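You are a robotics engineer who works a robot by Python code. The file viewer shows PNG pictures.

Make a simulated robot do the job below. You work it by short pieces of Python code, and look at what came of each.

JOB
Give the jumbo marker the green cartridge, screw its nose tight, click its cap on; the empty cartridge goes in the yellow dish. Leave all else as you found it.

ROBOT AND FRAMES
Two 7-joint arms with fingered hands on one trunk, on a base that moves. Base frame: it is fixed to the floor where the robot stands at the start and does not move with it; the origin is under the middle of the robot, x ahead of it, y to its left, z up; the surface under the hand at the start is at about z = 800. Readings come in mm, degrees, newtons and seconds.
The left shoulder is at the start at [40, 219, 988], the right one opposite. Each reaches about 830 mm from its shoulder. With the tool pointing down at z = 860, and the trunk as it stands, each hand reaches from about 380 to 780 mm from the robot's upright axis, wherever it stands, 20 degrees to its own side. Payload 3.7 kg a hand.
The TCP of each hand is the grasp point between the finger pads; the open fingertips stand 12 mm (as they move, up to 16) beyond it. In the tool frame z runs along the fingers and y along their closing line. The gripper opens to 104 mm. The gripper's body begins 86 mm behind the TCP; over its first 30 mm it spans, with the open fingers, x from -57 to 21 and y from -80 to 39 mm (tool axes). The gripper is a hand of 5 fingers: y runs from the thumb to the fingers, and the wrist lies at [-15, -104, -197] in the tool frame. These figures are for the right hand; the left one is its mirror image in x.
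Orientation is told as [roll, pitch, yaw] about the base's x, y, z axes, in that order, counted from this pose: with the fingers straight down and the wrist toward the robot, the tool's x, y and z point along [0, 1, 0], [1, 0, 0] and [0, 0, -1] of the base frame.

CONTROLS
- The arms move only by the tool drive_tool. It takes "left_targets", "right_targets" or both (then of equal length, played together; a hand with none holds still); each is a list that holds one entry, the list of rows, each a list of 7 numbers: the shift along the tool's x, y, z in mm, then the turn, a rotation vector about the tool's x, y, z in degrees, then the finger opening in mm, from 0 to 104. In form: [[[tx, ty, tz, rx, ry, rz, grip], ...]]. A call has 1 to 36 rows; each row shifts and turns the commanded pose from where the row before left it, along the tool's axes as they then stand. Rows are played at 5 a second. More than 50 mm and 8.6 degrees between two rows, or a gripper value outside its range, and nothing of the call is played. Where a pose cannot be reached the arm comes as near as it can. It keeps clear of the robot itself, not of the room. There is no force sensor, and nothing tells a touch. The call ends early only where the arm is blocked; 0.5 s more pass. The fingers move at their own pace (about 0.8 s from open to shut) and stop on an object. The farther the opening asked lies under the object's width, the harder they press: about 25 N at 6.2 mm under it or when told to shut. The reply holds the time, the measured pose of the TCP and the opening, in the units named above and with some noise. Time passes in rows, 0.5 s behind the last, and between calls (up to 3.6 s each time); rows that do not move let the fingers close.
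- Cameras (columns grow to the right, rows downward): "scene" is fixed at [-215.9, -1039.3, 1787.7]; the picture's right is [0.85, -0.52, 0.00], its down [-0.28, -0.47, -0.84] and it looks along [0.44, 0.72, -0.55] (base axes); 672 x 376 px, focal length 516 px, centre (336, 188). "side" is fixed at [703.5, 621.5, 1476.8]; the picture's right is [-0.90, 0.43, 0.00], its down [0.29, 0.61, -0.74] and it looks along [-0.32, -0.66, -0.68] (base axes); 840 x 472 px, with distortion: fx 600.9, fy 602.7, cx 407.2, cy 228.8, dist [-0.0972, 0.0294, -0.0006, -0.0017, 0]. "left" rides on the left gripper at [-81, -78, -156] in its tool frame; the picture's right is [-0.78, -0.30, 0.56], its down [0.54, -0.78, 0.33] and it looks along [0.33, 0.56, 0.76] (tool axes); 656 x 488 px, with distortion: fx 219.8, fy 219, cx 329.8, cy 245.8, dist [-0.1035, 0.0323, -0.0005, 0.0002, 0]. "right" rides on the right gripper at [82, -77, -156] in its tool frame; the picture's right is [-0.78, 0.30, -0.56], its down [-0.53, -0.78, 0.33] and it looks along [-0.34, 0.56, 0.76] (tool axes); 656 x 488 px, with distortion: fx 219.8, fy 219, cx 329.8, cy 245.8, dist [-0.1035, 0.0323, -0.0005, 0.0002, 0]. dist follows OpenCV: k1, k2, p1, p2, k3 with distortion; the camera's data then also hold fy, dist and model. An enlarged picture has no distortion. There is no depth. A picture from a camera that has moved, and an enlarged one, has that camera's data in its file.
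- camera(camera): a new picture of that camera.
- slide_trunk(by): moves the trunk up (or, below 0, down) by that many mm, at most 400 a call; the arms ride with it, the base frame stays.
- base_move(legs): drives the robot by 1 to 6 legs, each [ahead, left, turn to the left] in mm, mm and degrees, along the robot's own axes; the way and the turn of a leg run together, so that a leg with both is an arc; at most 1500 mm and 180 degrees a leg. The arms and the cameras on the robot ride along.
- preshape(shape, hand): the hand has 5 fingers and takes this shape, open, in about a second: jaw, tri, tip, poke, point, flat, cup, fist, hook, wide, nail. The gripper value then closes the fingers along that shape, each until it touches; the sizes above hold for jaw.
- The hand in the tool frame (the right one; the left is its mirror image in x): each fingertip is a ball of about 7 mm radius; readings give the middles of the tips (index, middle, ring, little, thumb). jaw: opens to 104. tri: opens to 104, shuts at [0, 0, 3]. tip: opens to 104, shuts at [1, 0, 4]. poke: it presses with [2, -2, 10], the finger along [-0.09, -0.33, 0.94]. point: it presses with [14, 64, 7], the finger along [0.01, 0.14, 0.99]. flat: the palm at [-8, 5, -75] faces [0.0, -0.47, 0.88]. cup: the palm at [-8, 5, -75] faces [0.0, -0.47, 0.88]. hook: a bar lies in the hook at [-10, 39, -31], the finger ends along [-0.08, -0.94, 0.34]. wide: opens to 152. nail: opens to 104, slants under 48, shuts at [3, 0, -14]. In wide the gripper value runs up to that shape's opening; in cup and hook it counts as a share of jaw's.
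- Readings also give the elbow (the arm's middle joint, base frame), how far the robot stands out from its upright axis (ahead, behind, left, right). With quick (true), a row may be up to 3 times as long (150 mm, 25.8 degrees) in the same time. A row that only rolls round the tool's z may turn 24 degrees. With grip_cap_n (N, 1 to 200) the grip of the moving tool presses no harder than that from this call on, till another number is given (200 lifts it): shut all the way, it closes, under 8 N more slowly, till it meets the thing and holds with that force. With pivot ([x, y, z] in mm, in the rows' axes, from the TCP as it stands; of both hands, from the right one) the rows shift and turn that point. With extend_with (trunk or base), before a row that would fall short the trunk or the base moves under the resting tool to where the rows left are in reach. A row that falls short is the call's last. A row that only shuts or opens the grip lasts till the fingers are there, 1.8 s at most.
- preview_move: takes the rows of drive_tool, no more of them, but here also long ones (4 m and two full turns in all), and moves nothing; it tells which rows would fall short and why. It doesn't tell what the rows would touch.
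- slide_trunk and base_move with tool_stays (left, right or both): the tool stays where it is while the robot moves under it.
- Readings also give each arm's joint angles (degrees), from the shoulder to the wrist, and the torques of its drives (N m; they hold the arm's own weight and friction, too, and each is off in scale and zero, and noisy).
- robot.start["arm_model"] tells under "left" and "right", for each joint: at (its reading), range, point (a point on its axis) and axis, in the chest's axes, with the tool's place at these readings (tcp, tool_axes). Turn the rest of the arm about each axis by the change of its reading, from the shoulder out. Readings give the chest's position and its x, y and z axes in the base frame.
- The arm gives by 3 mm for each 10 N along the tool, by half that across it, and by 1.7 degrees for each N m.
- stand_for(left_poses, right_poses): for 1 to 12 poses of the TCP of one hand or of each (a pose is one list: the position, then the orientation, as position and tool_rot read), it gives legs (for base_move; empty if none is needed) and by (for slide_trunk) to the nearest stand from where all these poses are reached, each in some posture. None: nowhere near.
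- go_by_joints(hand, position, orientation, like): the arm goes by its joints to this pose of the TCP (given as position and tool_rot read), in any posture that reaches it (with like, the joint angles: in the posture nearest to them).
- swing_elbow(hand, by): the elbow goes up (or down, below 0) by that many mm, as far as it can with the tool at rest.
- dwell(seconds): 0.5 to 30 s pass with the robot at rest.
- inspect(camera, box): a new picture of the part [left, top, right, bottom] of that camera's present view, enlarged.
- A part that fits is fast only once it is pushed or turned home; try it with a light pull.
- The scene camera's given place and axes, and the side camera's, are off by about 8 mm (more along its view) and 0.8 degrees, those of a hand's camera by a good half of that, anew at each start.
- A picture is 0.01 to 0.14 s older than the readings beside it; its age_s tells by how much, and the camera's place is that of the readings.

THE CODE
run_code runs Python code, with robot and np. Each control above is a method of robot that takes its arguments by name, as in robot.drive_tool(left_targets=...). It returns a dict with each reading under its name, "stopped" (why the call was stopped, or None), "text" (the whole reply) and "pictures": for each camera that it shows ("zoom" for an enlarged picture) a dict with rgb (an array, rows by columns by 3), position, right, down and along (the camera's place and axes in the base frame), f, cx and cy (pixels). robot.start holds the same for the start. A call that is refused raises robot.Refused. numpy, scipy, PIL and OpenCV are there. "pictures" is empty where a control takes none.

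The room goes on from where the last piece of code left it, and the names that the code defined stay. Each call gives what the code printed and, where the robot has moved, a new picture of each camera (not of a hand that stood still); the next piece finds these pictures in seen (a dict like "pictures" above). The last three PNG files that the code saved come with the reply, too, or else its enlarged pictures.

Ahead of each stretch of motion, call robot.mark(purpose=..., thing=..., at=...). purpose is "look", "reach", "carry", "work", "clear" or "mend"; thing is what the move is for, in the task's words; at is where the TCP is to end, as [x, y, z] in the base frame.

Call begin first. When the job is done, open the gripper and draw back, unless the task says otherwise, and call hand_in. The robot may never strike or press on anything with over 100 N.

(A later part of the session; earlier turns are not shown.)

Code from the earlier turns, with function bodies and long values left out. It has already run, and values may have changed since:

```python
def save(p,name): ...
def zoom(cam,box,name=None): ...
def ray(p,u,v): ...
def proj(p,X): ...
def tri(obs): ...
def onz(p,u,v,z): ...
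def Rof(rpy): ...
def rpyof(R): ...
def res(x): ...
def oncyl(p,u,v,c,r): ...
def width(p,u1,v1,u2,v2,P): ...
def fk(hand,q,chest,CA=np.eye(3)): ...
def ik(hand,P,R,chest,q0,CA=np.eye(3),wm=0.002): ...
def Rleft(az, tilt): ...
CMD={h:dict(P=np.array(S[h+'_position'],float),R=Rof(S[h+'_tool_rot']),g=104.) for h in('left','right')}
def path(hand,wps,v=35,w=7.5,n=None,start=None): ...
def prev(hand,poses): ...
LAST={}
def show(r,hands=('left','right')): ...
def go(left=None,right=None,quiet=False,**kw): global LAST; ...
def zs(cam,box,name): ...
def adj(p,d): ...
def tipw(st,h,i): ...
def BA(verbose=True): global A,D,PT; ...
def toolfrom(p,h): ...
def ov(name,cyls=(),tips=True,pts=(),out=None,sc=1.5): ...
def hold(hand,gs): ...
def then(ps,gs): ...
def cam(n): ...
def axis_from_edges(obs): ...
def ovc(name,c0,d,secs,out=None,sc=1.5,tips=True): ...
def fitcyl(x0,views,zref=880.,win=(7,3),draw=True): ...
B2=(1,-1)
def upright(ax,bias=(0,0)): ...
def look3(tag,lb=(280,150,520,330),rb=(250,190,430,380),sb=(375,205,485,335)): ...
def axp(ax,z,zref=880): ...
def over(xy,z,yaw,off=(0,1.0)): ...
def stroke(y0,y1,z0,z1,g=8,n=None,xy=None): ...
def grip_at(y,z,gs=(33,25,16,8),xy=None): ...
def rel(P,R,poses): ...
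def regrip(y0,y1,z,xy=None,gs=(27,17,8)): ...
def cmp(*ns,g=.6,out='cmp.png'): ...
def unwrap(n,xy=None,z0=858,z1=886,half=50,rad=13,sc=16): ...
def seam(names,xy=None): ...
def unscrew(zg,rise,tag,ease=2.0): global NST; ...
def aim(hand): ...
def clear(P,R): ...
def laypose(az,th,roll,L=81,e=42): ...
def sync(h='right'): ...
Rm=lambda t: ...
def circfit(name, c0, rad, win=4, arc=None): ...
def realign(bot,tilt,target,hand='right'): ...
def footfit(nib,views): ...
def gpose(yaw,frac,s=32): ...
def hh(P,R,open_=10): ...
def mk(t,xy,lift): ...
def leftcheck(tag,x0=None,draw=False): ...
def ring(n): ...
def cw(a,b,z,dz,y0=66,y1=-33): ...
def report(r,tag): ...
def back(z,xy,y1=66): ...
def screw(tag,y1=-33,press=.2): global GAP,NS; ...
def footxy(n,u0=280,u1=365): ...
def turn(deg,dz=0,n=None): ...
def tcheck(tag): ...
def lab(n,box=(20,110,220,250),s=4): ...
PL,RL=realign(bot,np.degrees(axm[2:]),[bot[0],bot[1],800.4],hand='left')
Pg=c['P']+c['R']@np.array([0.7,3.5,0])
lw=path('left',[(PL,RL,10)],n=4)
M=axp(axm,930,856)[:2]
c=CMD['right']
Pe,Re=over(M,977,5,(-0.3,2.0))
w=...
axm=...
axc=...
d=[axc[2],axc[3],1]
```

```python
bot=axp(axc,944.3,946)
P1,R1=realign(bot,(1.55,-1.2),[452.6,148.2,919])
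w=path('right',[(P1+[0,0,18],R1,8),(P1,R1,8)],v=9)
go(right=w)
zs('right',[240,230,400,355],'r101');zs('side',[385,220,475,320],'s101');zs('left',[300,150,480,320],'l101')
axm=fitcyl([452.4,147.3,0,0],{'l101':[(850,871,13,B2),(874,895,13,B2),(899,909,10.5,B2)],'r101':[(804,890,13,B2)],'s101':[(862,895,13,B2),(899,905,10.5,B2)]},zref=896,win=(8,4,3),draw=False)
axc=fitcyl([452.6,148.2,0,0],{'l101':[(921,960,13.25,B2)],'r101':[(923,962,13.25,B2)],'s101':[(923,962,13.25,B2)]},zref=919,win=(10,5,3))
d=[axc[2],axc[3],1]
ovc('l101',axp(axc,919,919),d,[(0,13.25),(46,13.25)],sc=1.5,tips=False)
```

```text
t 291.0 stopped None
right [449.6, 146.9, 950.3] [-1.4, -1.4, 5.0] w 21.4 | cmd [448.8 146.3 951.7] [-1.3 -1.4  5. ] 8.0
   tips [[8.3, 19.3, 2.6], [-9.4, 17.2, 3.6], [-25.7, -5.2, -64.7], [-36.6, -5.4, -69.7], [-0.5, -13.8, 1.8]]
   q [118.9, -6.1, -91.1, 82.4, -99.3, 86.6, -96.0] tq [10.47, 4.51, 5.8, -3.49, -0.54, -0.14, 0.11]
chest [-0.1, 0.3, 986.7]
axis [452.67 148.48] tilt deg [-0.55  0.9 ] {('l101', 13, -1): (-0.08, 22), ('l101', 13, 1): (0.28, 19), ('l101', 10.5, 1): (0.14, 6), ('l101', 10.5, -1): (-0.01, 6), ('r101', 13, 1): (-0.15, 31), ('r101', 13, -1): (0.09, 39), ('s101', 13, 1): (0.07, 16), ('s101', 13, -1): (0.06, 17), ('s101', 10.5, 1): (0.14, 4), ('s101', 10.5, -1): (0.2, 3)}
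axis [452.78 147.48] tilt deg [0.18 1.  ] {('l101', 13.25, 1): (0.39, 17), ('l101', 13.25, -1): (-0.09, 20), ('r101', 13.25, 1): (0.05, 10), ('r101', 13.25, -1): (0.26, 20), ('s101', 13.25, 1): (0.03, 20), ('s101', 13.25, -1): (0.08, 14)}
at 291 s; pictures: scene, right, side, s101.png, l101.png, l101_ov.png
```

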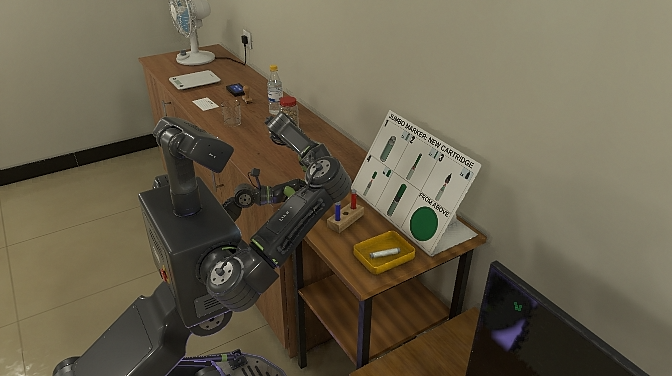

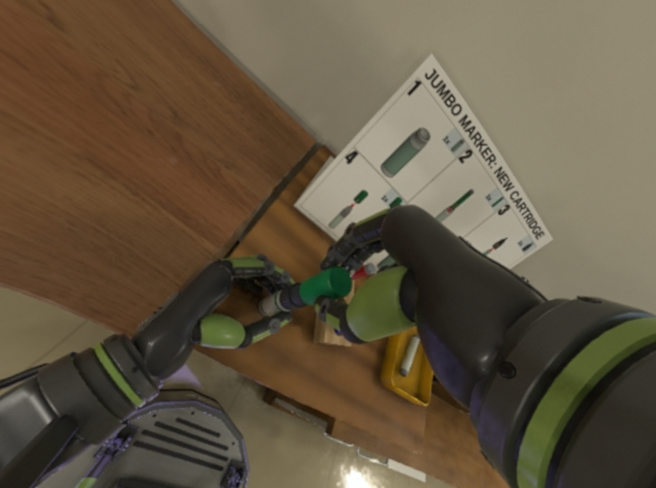

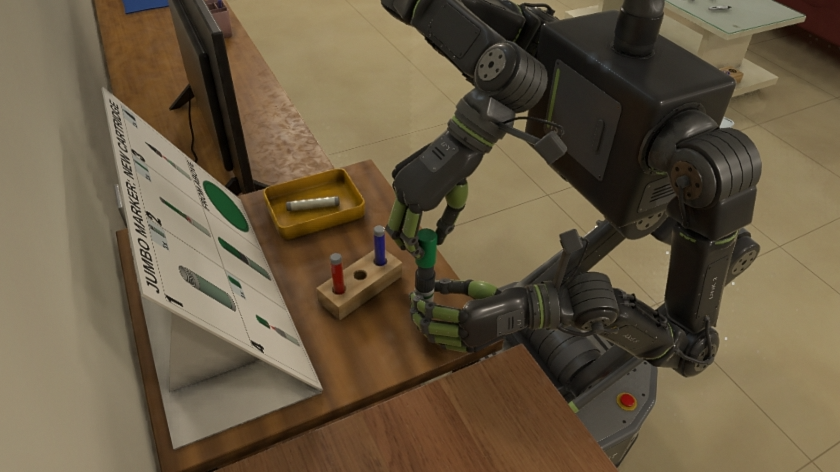

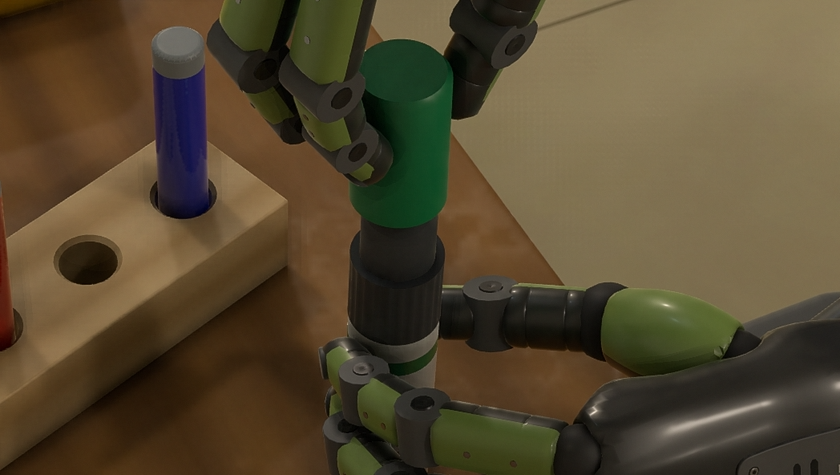

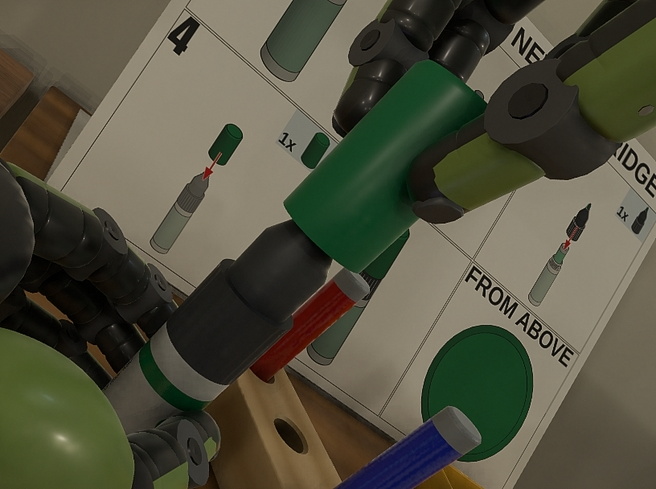

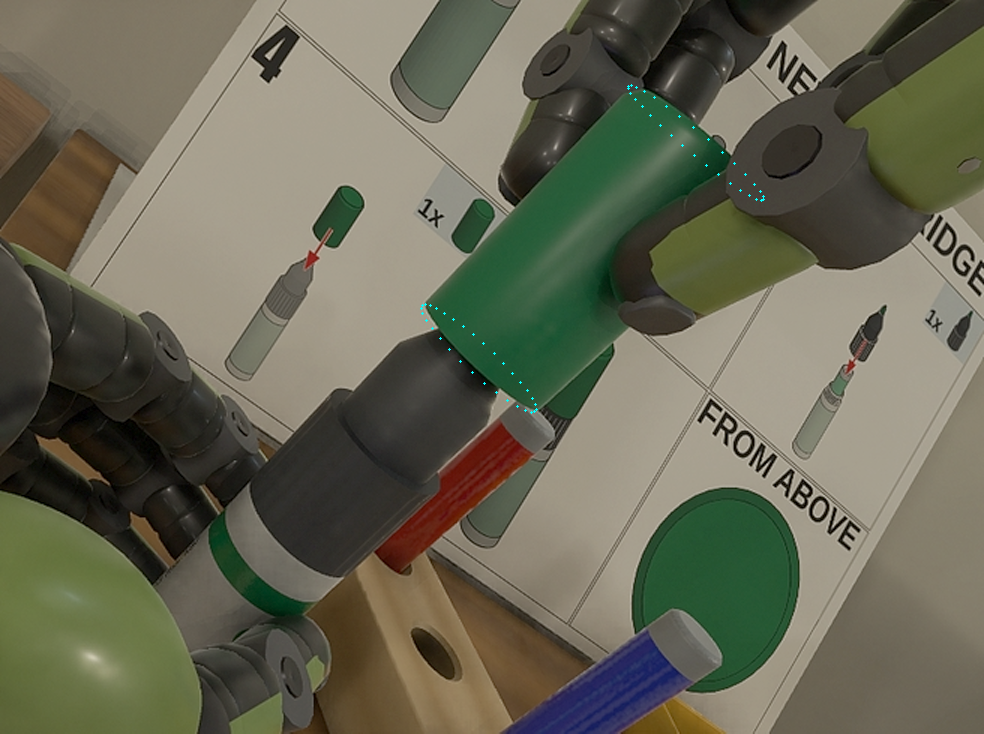

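```python
c=CMD['right'];P0=c['P'].copy();R0=c['R']
robot.mark(purpose='work',thing='marker cap',at=[float(P0[0]),float(P0[1]+.7),float(P0[2]-28)])
w=[(P0+[dx,dy,-dz],R0,8) for dx,dy,dz in[(-.2,.6,2),(-.3,1,6),(-.3,.9,10),(-.3,.8,14),(-.3,.8,18),(-.3,.7,21),(-.3,.7,24),(-.3,.7,26.5),(-.3,.7,28)]]
go(right=w);print(LAST['left_joint torques'],LAST['left_position'])
zs('right',[240,230,400,355],'r102');zs('side',[385,230,475,330],'s102');zs('left',[320,190,460,310],'l102')
cmp('r102','l102',out='c1.png')
```

```text
t 293.0 stopped None
right [450.3, 146.6, 928.0] [-1.3, -1.7, 4.9] w 21.5 | cmd [448.5 147.  923.7] [0. 0. 0.] 8
   tips [[7.0, 18.2, 3.2], [-9.4, 17.2, 3.6], [-25.7, -5.2, -64.7], [-36.6, -5.4, -69.7], [-0.6, -15.1, 2.3]]
   q [117.1, -5.9, -93.0, 85.0, -101.4, 85.2, -93.1] tq [7.99, 2.74, 3.49, -1.83, 0.15, -0.13, 0.12]
chest [0.9, 0.3, 986.5]
[3.48, 3.23, 0.68, 6.65, -0.1, 0.51, -0.1] [450.2, 146.1, 854.2]
at 293 s; pictures: scene, right, side, s102.png, l102.png, c1.png
```

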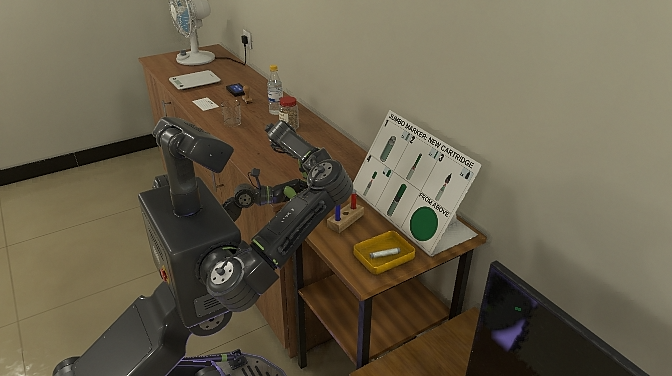

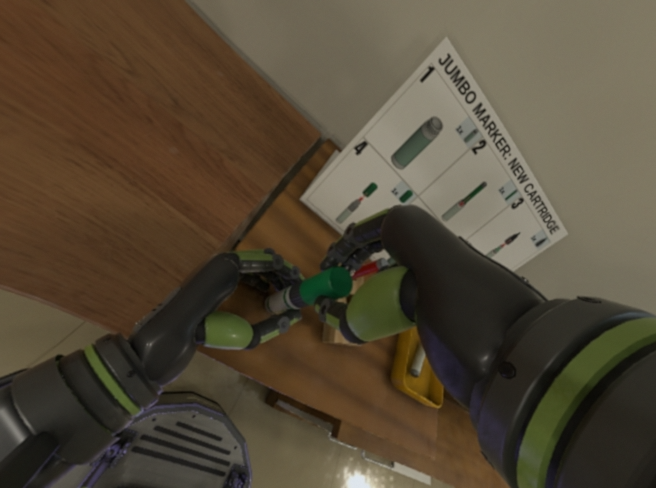

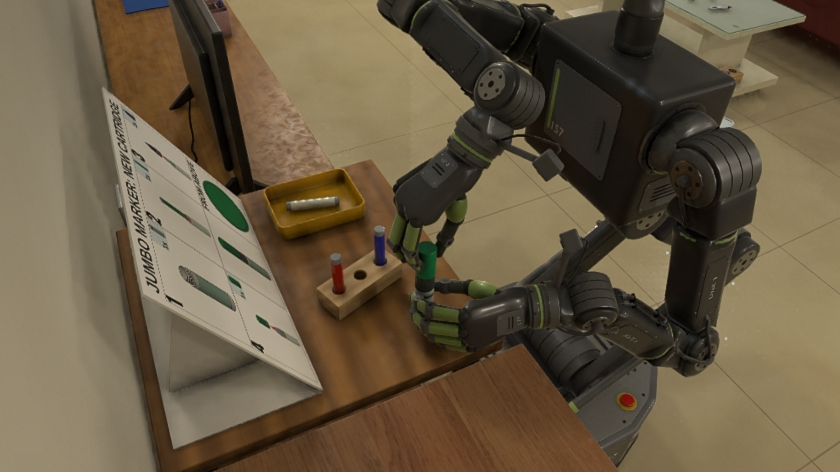

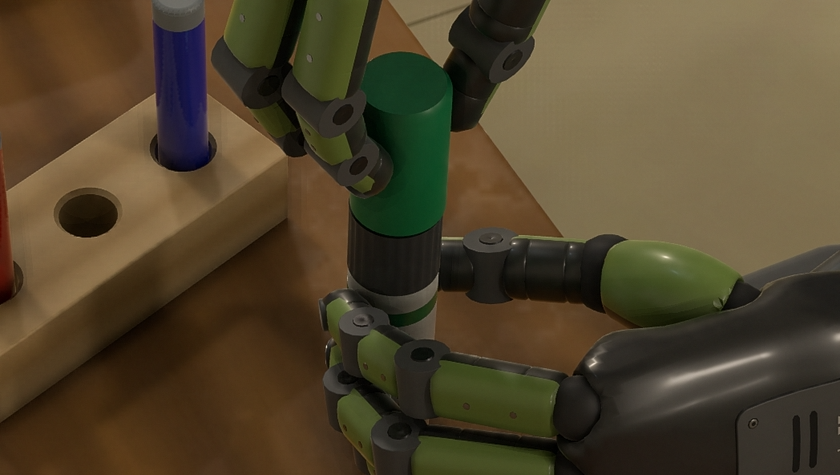

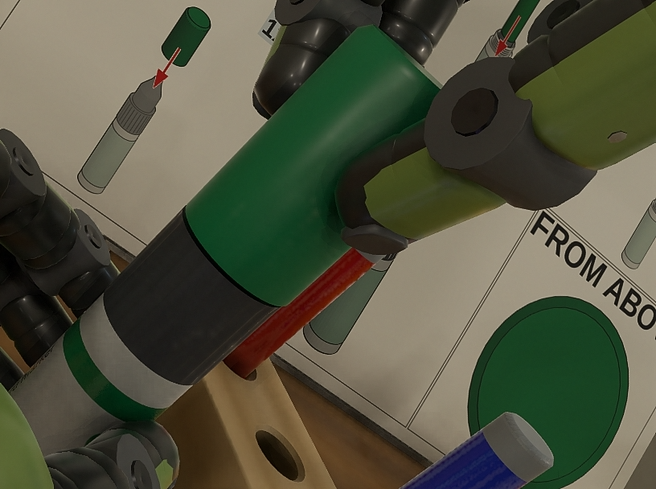

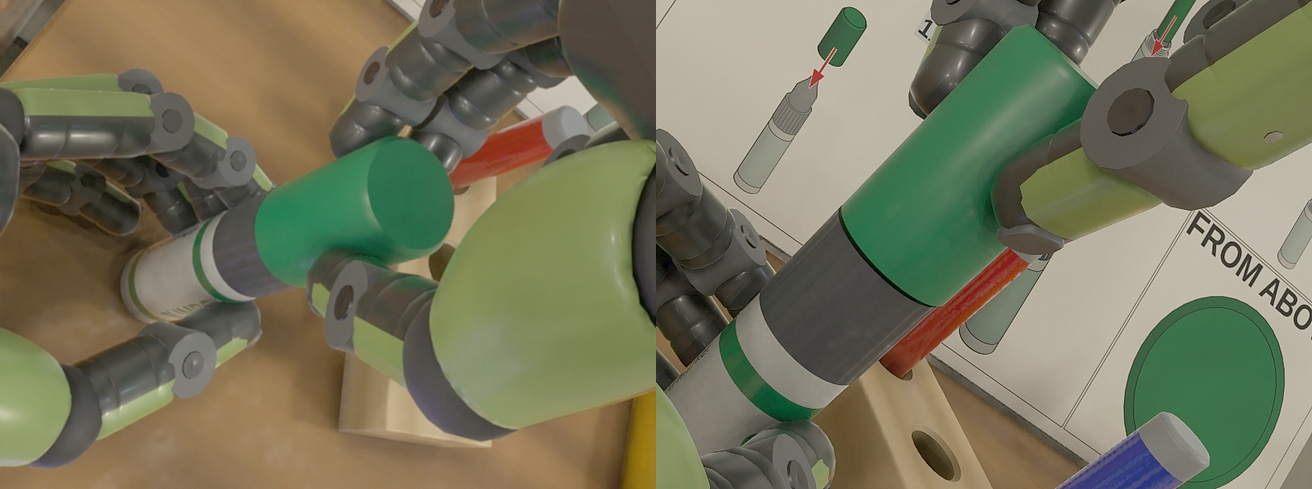

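```python
Rcap=CMD['right']['R'].copy();Pcap=CMD['right']['P'].copy()
R0=np.array([[0,1,0],[1,0,0],[0,0,-1.]]);print(rpyof(Rcap))
zs('left',[335,225,395,285],'lg102')
go(right=[(Pcap-[0,0,dz],Rcap,8) for dz in(1.5,3,4)]);print(LAST['left_joint torques'],LAST['left_position'])
zs('right',[240,230,400,355],'r103');zs('side',[385,230,475,330],'s103');zs('left',[320,190,460,310],'l103');zs('left',[335,225,395,285],'lg103')
cmp('lg102','lg103',out='c2.png');cmp('r103','l103',out='c1.png')
```

```text
[-1.33023407 -1.43890484  5.01670513]
t 293.8 stopped None
right [449.3, 147.6, 926.7] [-1.3, -1.9, 4.9] w 21.7 | cmd [448.5 147.  919.7] [-1.3 -1.4  5. ] 8
   tips [[7.0, 18.2, 3.2], [-9.4, 17.2, 3.6], [-25.7, -5.2, -64.7], [-36.6, -5.4, -69.7], [-0.6, -15.1, 2.3]]
   q [116.9, -6.0, -93.2, 85.0, -101.7, 85.0, -92.8] tq [6.38, 2.11, 2.76, -0.55, 0.56, -0.16, -0.03]
chest [0.5, 0.1, 986.5]
[3.77, 3.51, 0.46, 6.94, 0.08, 0.54, -0.09] [450.1, 146.1, 854.2]
at 294 s; pictures: scene, side, lg103.png, c2.png, c1.png
```

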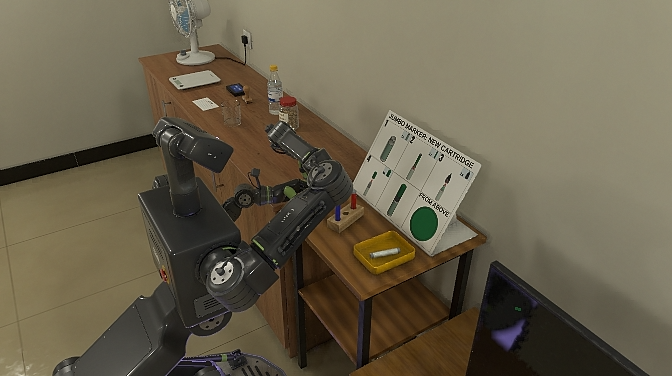

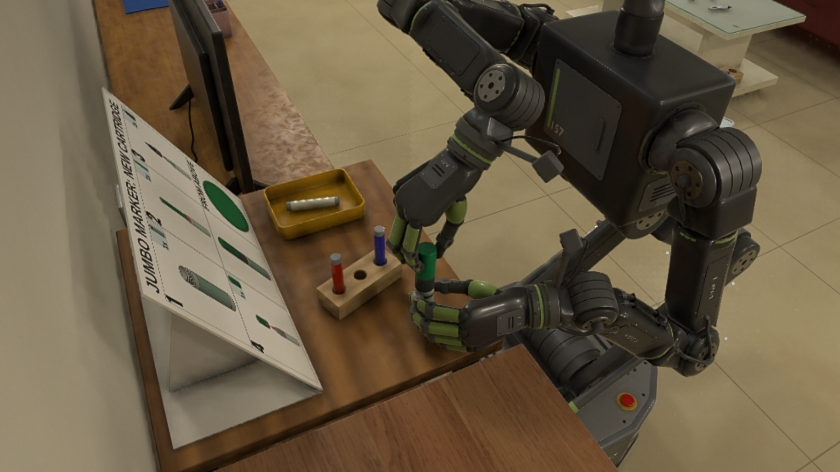

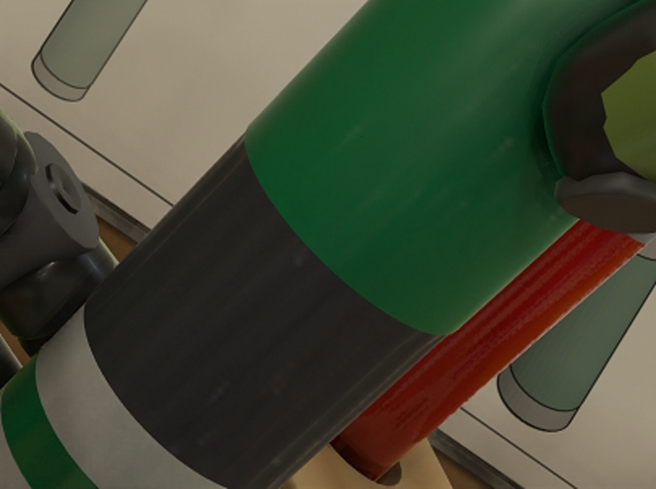

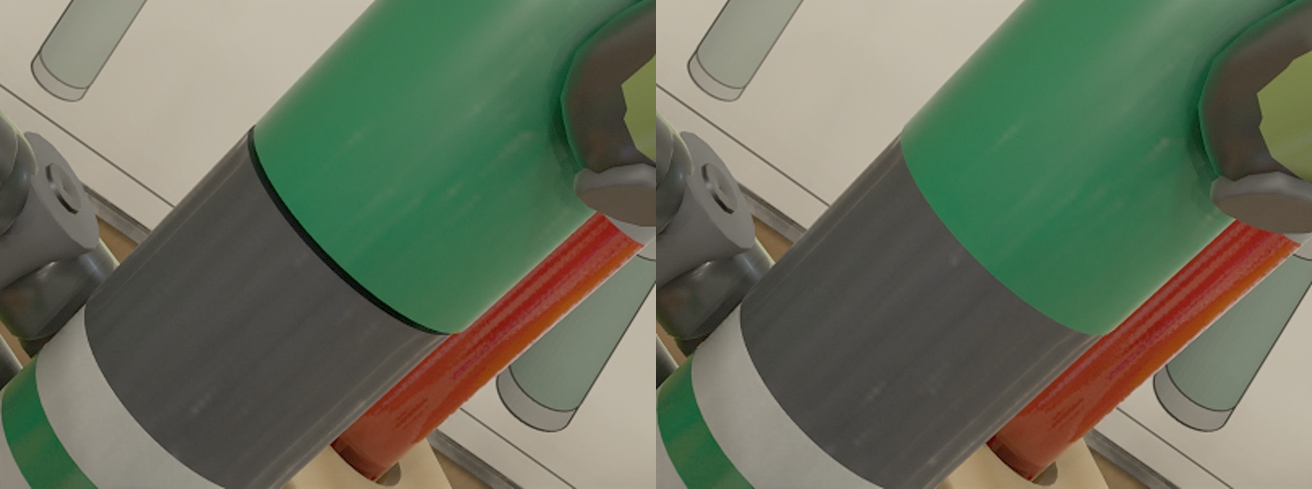

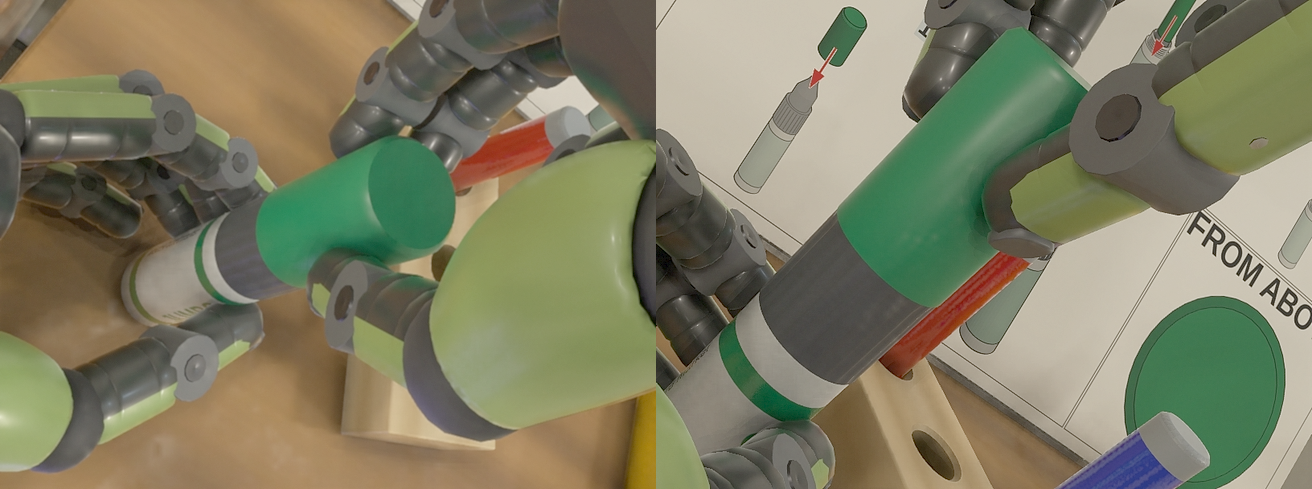

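```python
robot.mark(purpose='work',thing='marker cap',at=[448.5,147,931.5])
go(right=[(np.r_[Pcap[:2],z],Rcap,8) for z in(923,927,930,931.5)]);print(LAST['left_joint torques'],LAST['left_position'])
zs('left',[335,225,395,285],'lg104');zs('side',[385,230,475,330],'s104');zs('left',[320,200,440,300],'l104');print(ring('l104'))
cmp('lg103','lg104',out='c2.png');cmp('s103','s104',out='c1.png')
```

```text
t 294.9 stopped None
right [447.5, 148.1, 927.2] [-1.4, -1.4, 4.9] w 21.6 | cmd [448.5 147.  931.5] [-1.3 -1.4  5. ] 8
   tips [[7.0, 18.2, 3.2], [-9.4, 17.2, 3.6], [-25.7, -5.2, -64.7], [-36.6, -5.4, -69.7], [-0.6, -15.1, 2.3]]
   q [117.2, -6.2, -92.9, 84.6, -101.0, 85.4, -93.5] tq [12.33, 6.59, 7.28, -2.99, -0.61, -0.08, 0.04]
chest [0.1, 2.0, 987.6]
[3.19, 2.8, 0.79, 5.76, -0.31, 0.38, -0.09] [450.3, 146.8, 854.5]
(np.float64(103.3), np.float64(412.8), 3608)
at 295 s; pictures: scene, side, l104.png, c2.png, c1.png
```

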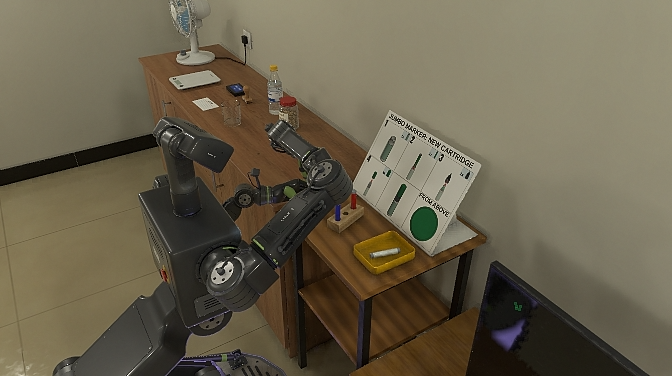

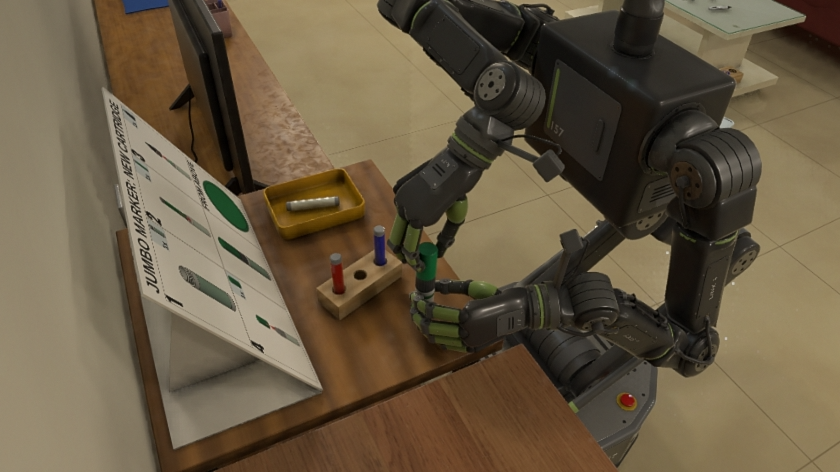

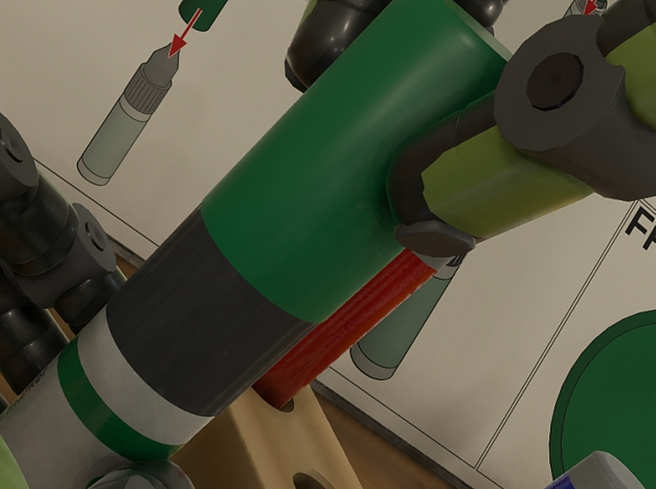

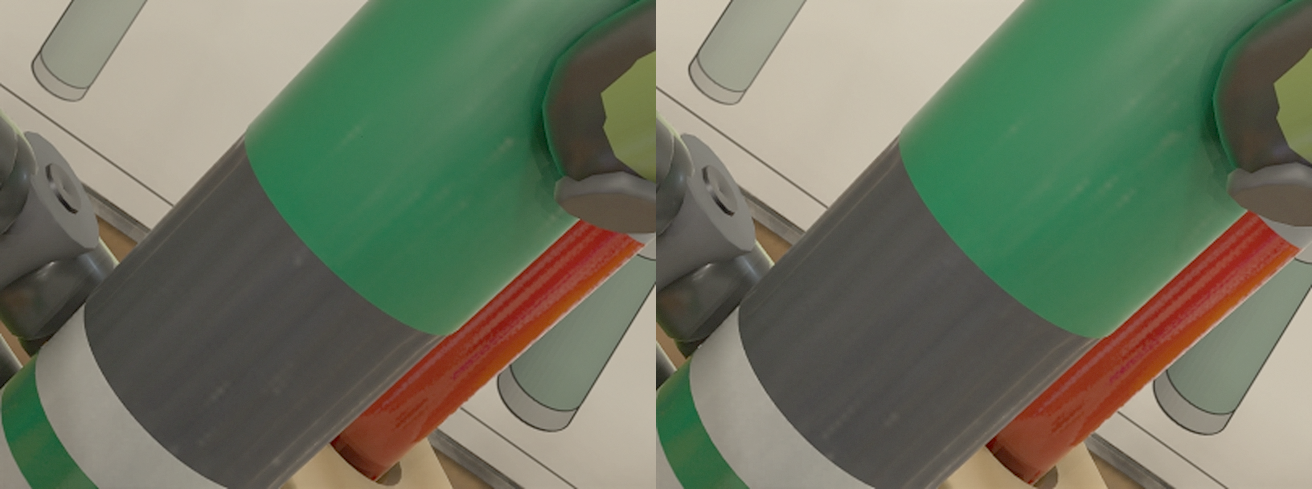

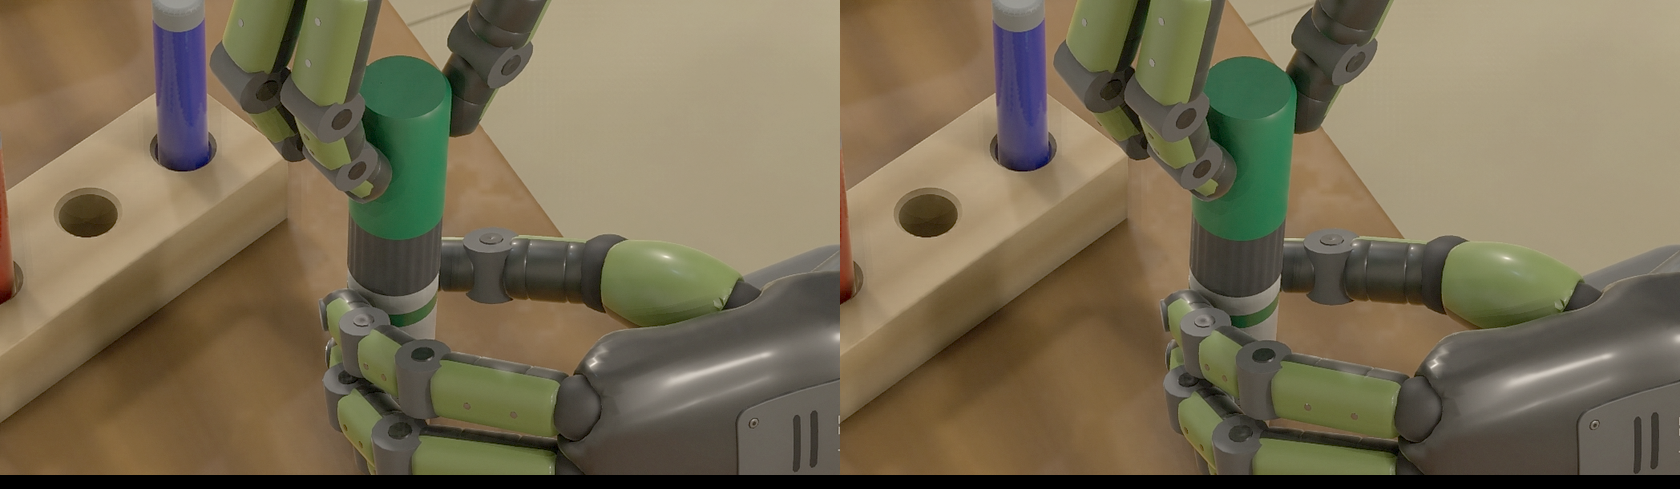

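```python
zs('side',[400,280,600,420],'s105');zs('right',[120,120,340,330],'r105');zs('scene',[230,150,370,260],'c105')
print(robot.start['left_position'],robot.start['left_tool_rot'],robot.start['right_position'],robot.start['right_tool_rot'])
```

```text
[346.0, 352.8, 996.6] [0.0, 0.0, 0.0] [425.3, -18.4, 1019.6] [0.1, 0.1, 0.1]
at 295 s; pictures: s105.png, r105.png, c105.png
```

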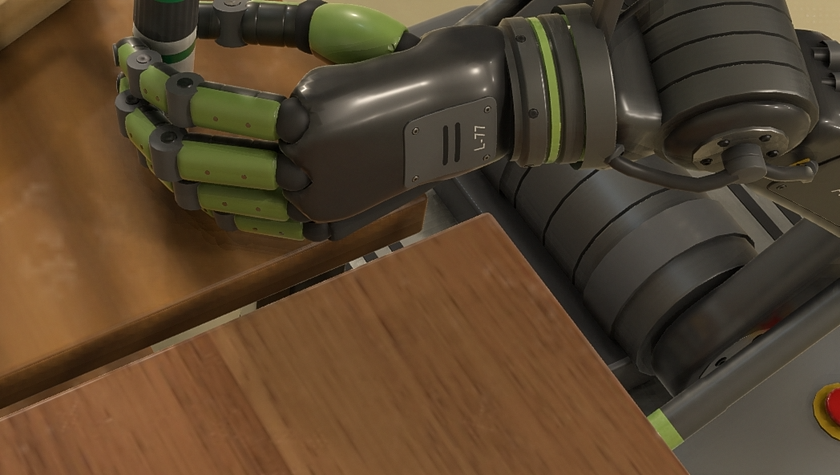

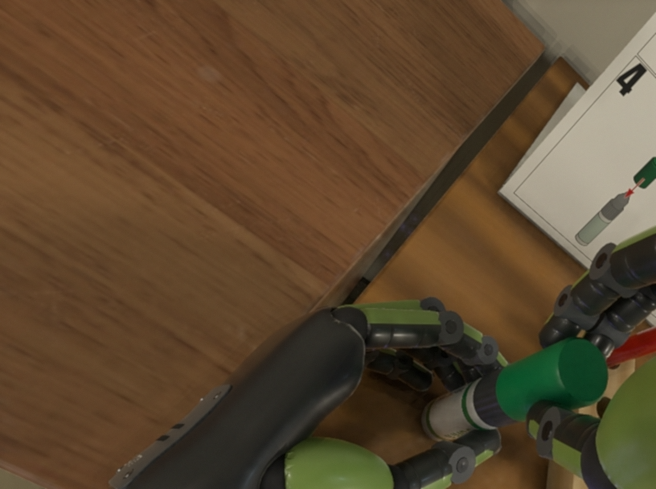

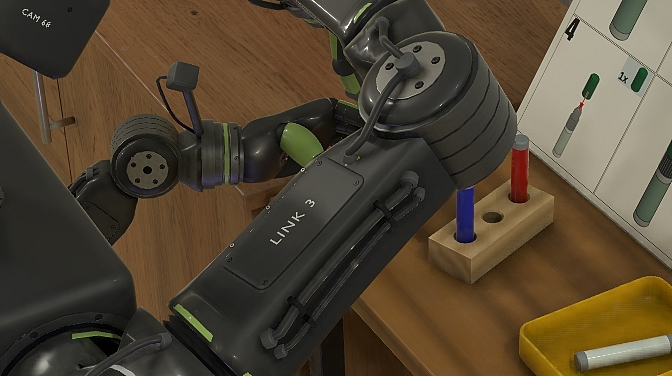

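```python
def plane(n,a,b):
    p=cam(n);o,d1=ray(p,*a);_,d2=ray(p,*b);nn=np.cross(d1,d2);return o,nn/np.linalg.norm(nn)
o2,n2=plane('r105',(543,50),(345,272))
for uv in[(0,418),(240,319),(488,213)]:
    o,d=ray(cam('s105'),*uv);t=(o2-o)@n2/(d@n2);print((o+t*d).round(1))
for z in(800,830,860):print(z,onz(cam('s105'),488,213,z),onz(cam('s105'),427,197,z))
c=CMD['left'];print(c['P'],c['R'][:,2])
zl=c['R'][:,2];yl=c['R'][:,1]
wl=path('left',[(c['P']-zl*14+[0,0,4],c['R'],62),(c['P']-zl*34+[-8,-2,22],c['R'],70),(c['P']+[-55,50,90],c['R'],70)],start=dict(P=c['P'],R=c['R'],g=55),v=22)
for p in wl: print(p[0].round(0),round(p[2]))
print(prev('left',wl))
```

```text
[570.  246.5 802.9]
[466.4 245.8 800.6]
[348.9 244.9 800.6]
800 [348.6 244.5 800. ] [367.1 226.7 800. ]
830 [364.6 261.4 830. ] [382.3 244.3 830. ]
860 [380.5 278.2 860. ] [397.4 261.9 860. ]
[452.04696729 146.62246763 854.91205347] [ 0.50290515 -0.84426438 -0.18521359]
[449. 152. 858.] 59
[440. 163. 867.] 65
[430. 171. 879.] 70
[421. 178. 893.] 70
[413. 185. 907.] 70
[405. 190. 923.] 70
[399. 195. 938.] 70
[397. 197. 945.] 70
left hand would fall short: row 4, 5, 6, 7, 8 (row 4: joint 4 at its end (1 is at the shoulder); short by 10.0 mm and 0.0 degrees; the last pose is in reach with the trunk moved by 100.0 mm; with extend_with the robot looks for a place from which the rows are in reach)
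left fingertips at the last pose, as now bent (base frame): [[415.0, 202.0, 951.0], [414.0, 205.0, 935.0], [411.0, 210.0, 919.0], [405.0, 225.0, 907.0], [385.0, 187.0, 943.0]]
at 295 s; pictures: scene, side
```

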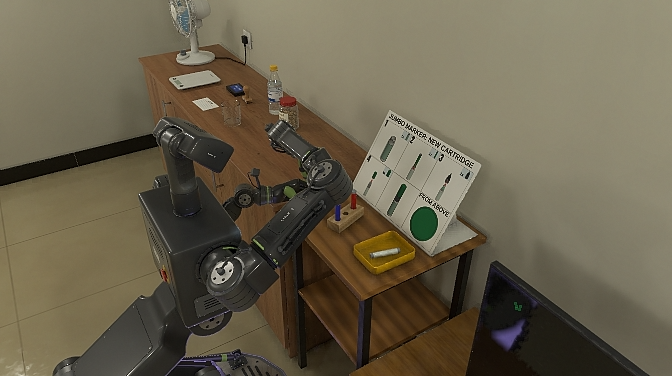

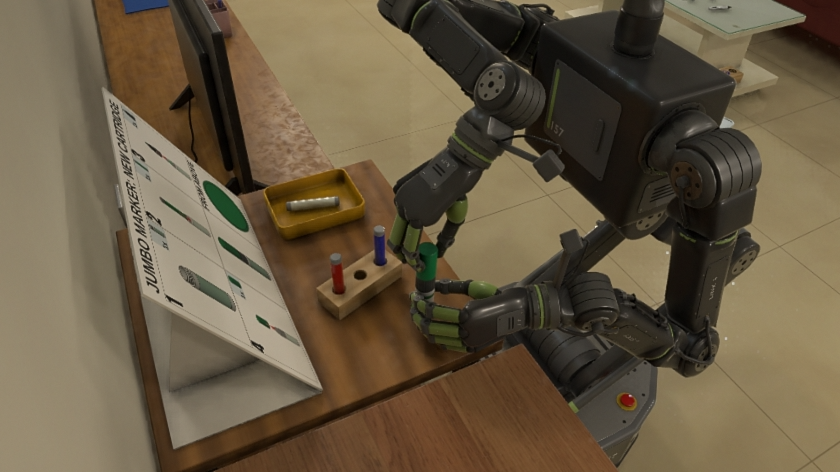

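```python
c=CMD['left']
wl=path('left',[(c['P']-zl*14+[0,0,2],c['R'],62),(c['P']-zl*33+[2,2,7],c['R'],68),(np.array([438,235,900.]),c['R'],70),(np.array([440,275,925.]),c['R'],70)],start=dict(P=c['P'],R=c['R'],g=55),v=26)
for p in wl: print(p[0].round(0),round(p[2]))
print(prev('left',wl))
```

```text
[448. 152. 857.] 59
[440. 167. 863.] 66
[437. 184. 872.] 69
[438. 202. 881.] 69
[438. 220. 891.] 70
[438. 237. 901.] 70
[439. 254. 912.] 70
[440. 269. 921.] 70
[440. 275. 925.] 70
every row is in reach
left fingertips at the last pose, as now bent (base frame): [[458.0, 280.0, 931.0], [457.0, 283.0, 915.0], [454.0, 288.0, 899.0], [448.0, 303.0, 887.0], [428.0, 265.0, 923.0]]
at 295 s; pictures: scene, side
```

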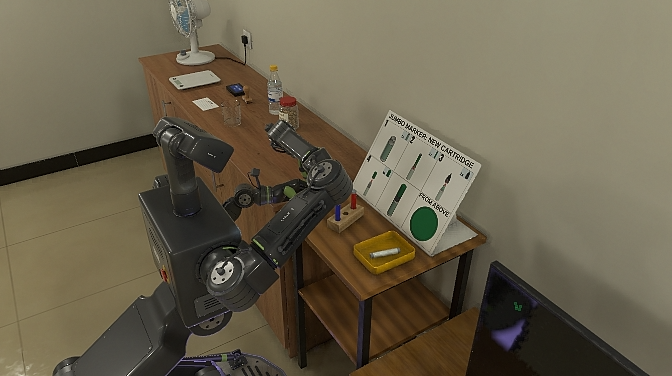

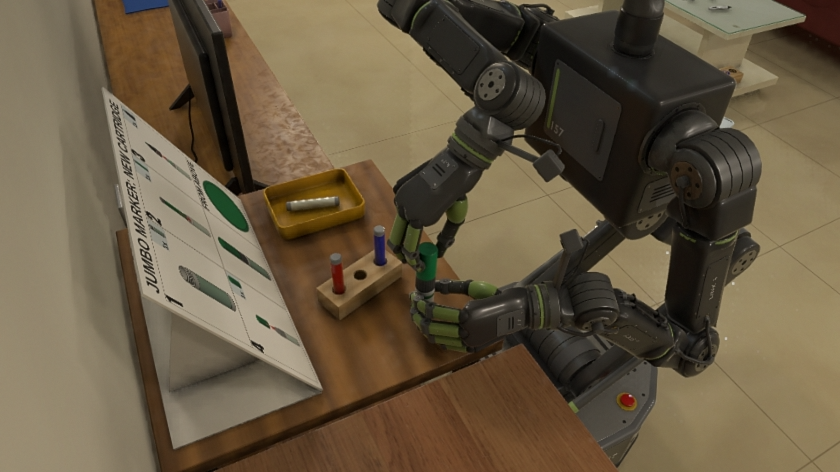

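```python
robot.mark(purpose='clear',thing='jumbo marker',at=[440,275,925])
rw=[(np.r_[Pcap[:2],z],Rcap,8) for z in(929,927.3)]
go(right=rw,left=hold('left',[10,10,28,42,55])+wl)
zs('right',[240,230,400,355],'r106');zs('side',[380,230,480,345],'s106');zs('left',[280,200,440,360],'l106')
axm=fitcyl([452.5,148,0,0],{'l106':[(804,938,13.1,B2)],'r106':[(804,935,13.1,B2)],'s106':[(804,935,13.1,B2)]},zref=870,win=(10,5,3))
```

```text
t 299.0 stopped None
left [438.5, 274.4, 923.9] [-79.4, -6.1, 29.7] w 69.0 | cmd [440. 275. 925.] [-79.3  -6.2  29.6] 70.0
   tips [[-5.5, 41.1, 3.9], [10.7, 42.5, 3.7], [26.4, 41.7, -0.5], [43.3, 45.0, -12.8], [-0.2, -42.7, 2.9]]
   q [-4.1, 34.8, 29.6, 134.1, 67.4, -52.7, 67.0] tq [4.34, 8.79, 2.55, 5.67, 0.21, 0.86, -0.05]
right [448.2, 148.7, 927.4] [-1.4, -1.5, 5.0] w 21.6 | cmd [448.5 147.  927.3] [-1.3 -1.4  5. ] 8
   tips [[7.0, 18.2, 3.2], [-9.4, 17.2, 3.6], [-25.7, -5.2, -64.7], [-36.6, -5.4, -69.7], [-0.6, -15.1, 2.3]]
   q [117.1, -5.8, -92.9, 85.0, -101.2, 85.2, -93.3] tq [10.13, 3.91, 5.38, -2.48, -0.24, -0.08, 0.1]
chest [-0.7, 1.0, 988.0]
axis [452.73 148.2 ] tilt deg [-0.52  0.46] {('l106', 13.1, -1): (0.36, 44), ('l106', 13.1, 1): (-0.23, 16), ('r106', 13.1, 1): (-0.05, 55), ('r106', 13.1, -1): (-0.12, 62), ('s106', 13.1, 1): (-0.04, 62), ('s106', 13.1, -1): (-0.08, 60)}
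at 299 s; pictures: scene, left, side, r106.png, s106.png, l106.png
```

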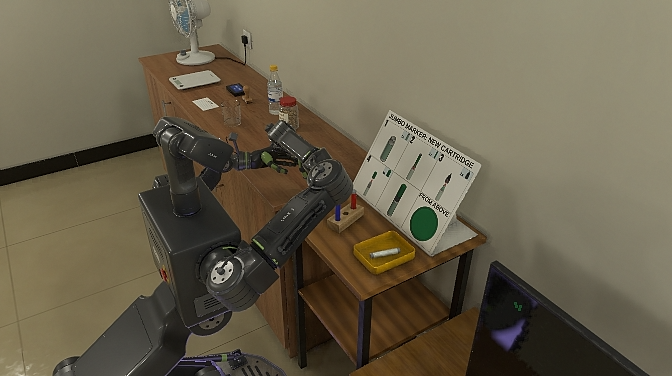

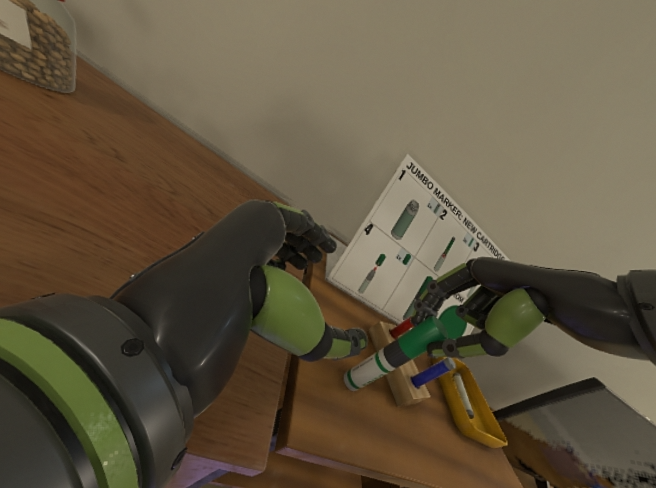

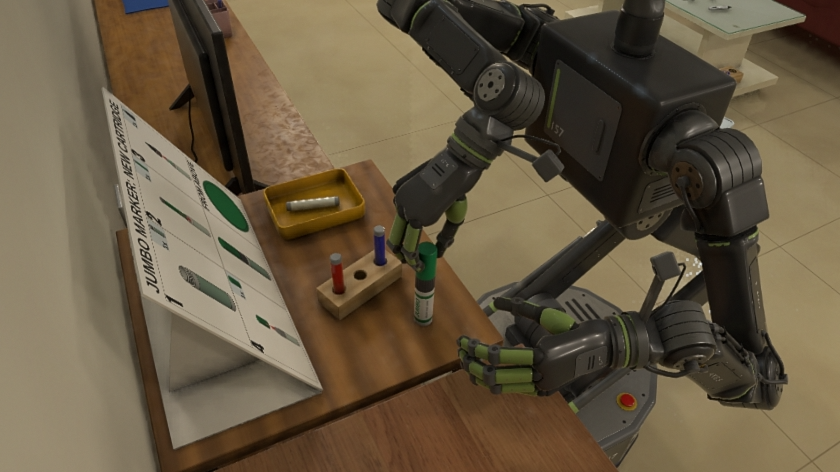

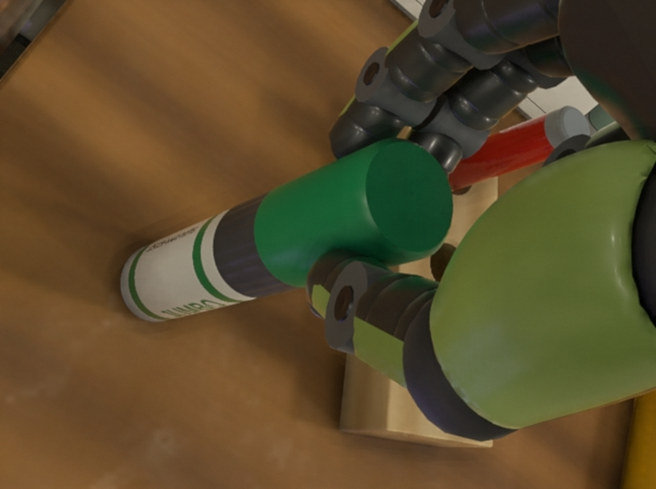

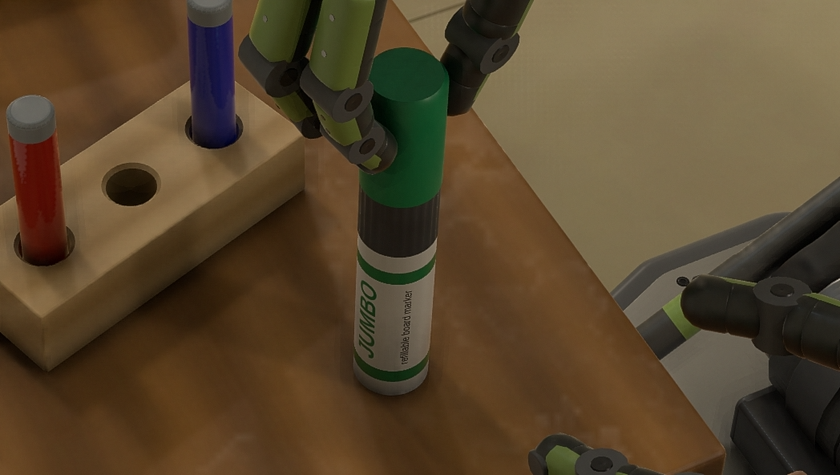

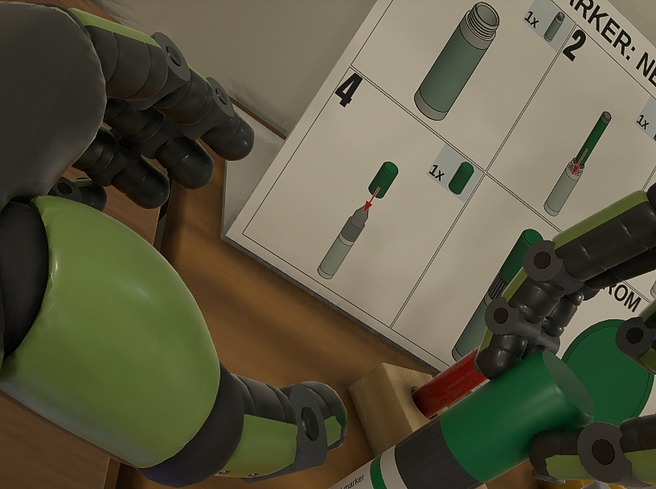

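```python
c=CMD['right']
wr=path('right',[(c['P']+[0,0,25],c['R'],54),(c['P']+[-2,-5,55],c['R'],58),(np.array([436,70,1005.]),Rof([0,0,2]),62),(np.array([428,10,1012.]),Rof([0,0,0]),62)],start=dict(P=c['P'],R=c['R'],g=50),v=28)
ps=hold('right',[18,24,29,38,50])+wr
t=prev('right',ps);print(t)
assert 'every row is in reach' in t
robot.mark(purpose='clear',thing='jumbo marker',at=[428,10,1012])
go(right=ps)
zs('side',[250,160,480,345],'s107');zs('left',[330,290,470,410],'l107');zs('scene',[280,160,430,290],'c107')
```

```text
every row is in reach
right fingertips at the last pose, as now bent (base frame): [[446.0, 19.0, 1009.0], [445.0, 1.0, 1009.0], [423.0, -14.0, 1077.0], [422.0, -26.0, 1082.0], [413.0, 11.0, 1010.0]]
t 303.7 stopped None
right [428.0, 11.8, 1011.7] [-0.3, -0.3, -0.1] w 59.7 | cmd [ 428.   10. 1012.] [0. 0. 0.] 62.0
   tips [[7.9, 38.5, 3.7], [-9.3, 38.6, 4.0], [-24.6, -6.4, -55.1], [-37.0, -8.9, -61.0], [-0.9, -37.3, 2.7]]
   q [124.2, 17.0, -85.5, 101.3, -92.1, 94.4, -95.8] tq [10.12, 2.02, 5.75, -3.51, -0.45, -0.2, 0.08]
chest [-0.2, 1.3, 987.5]
at 304 s; pictures: scene, right, side, s107.png, l107.png, c107.png
```

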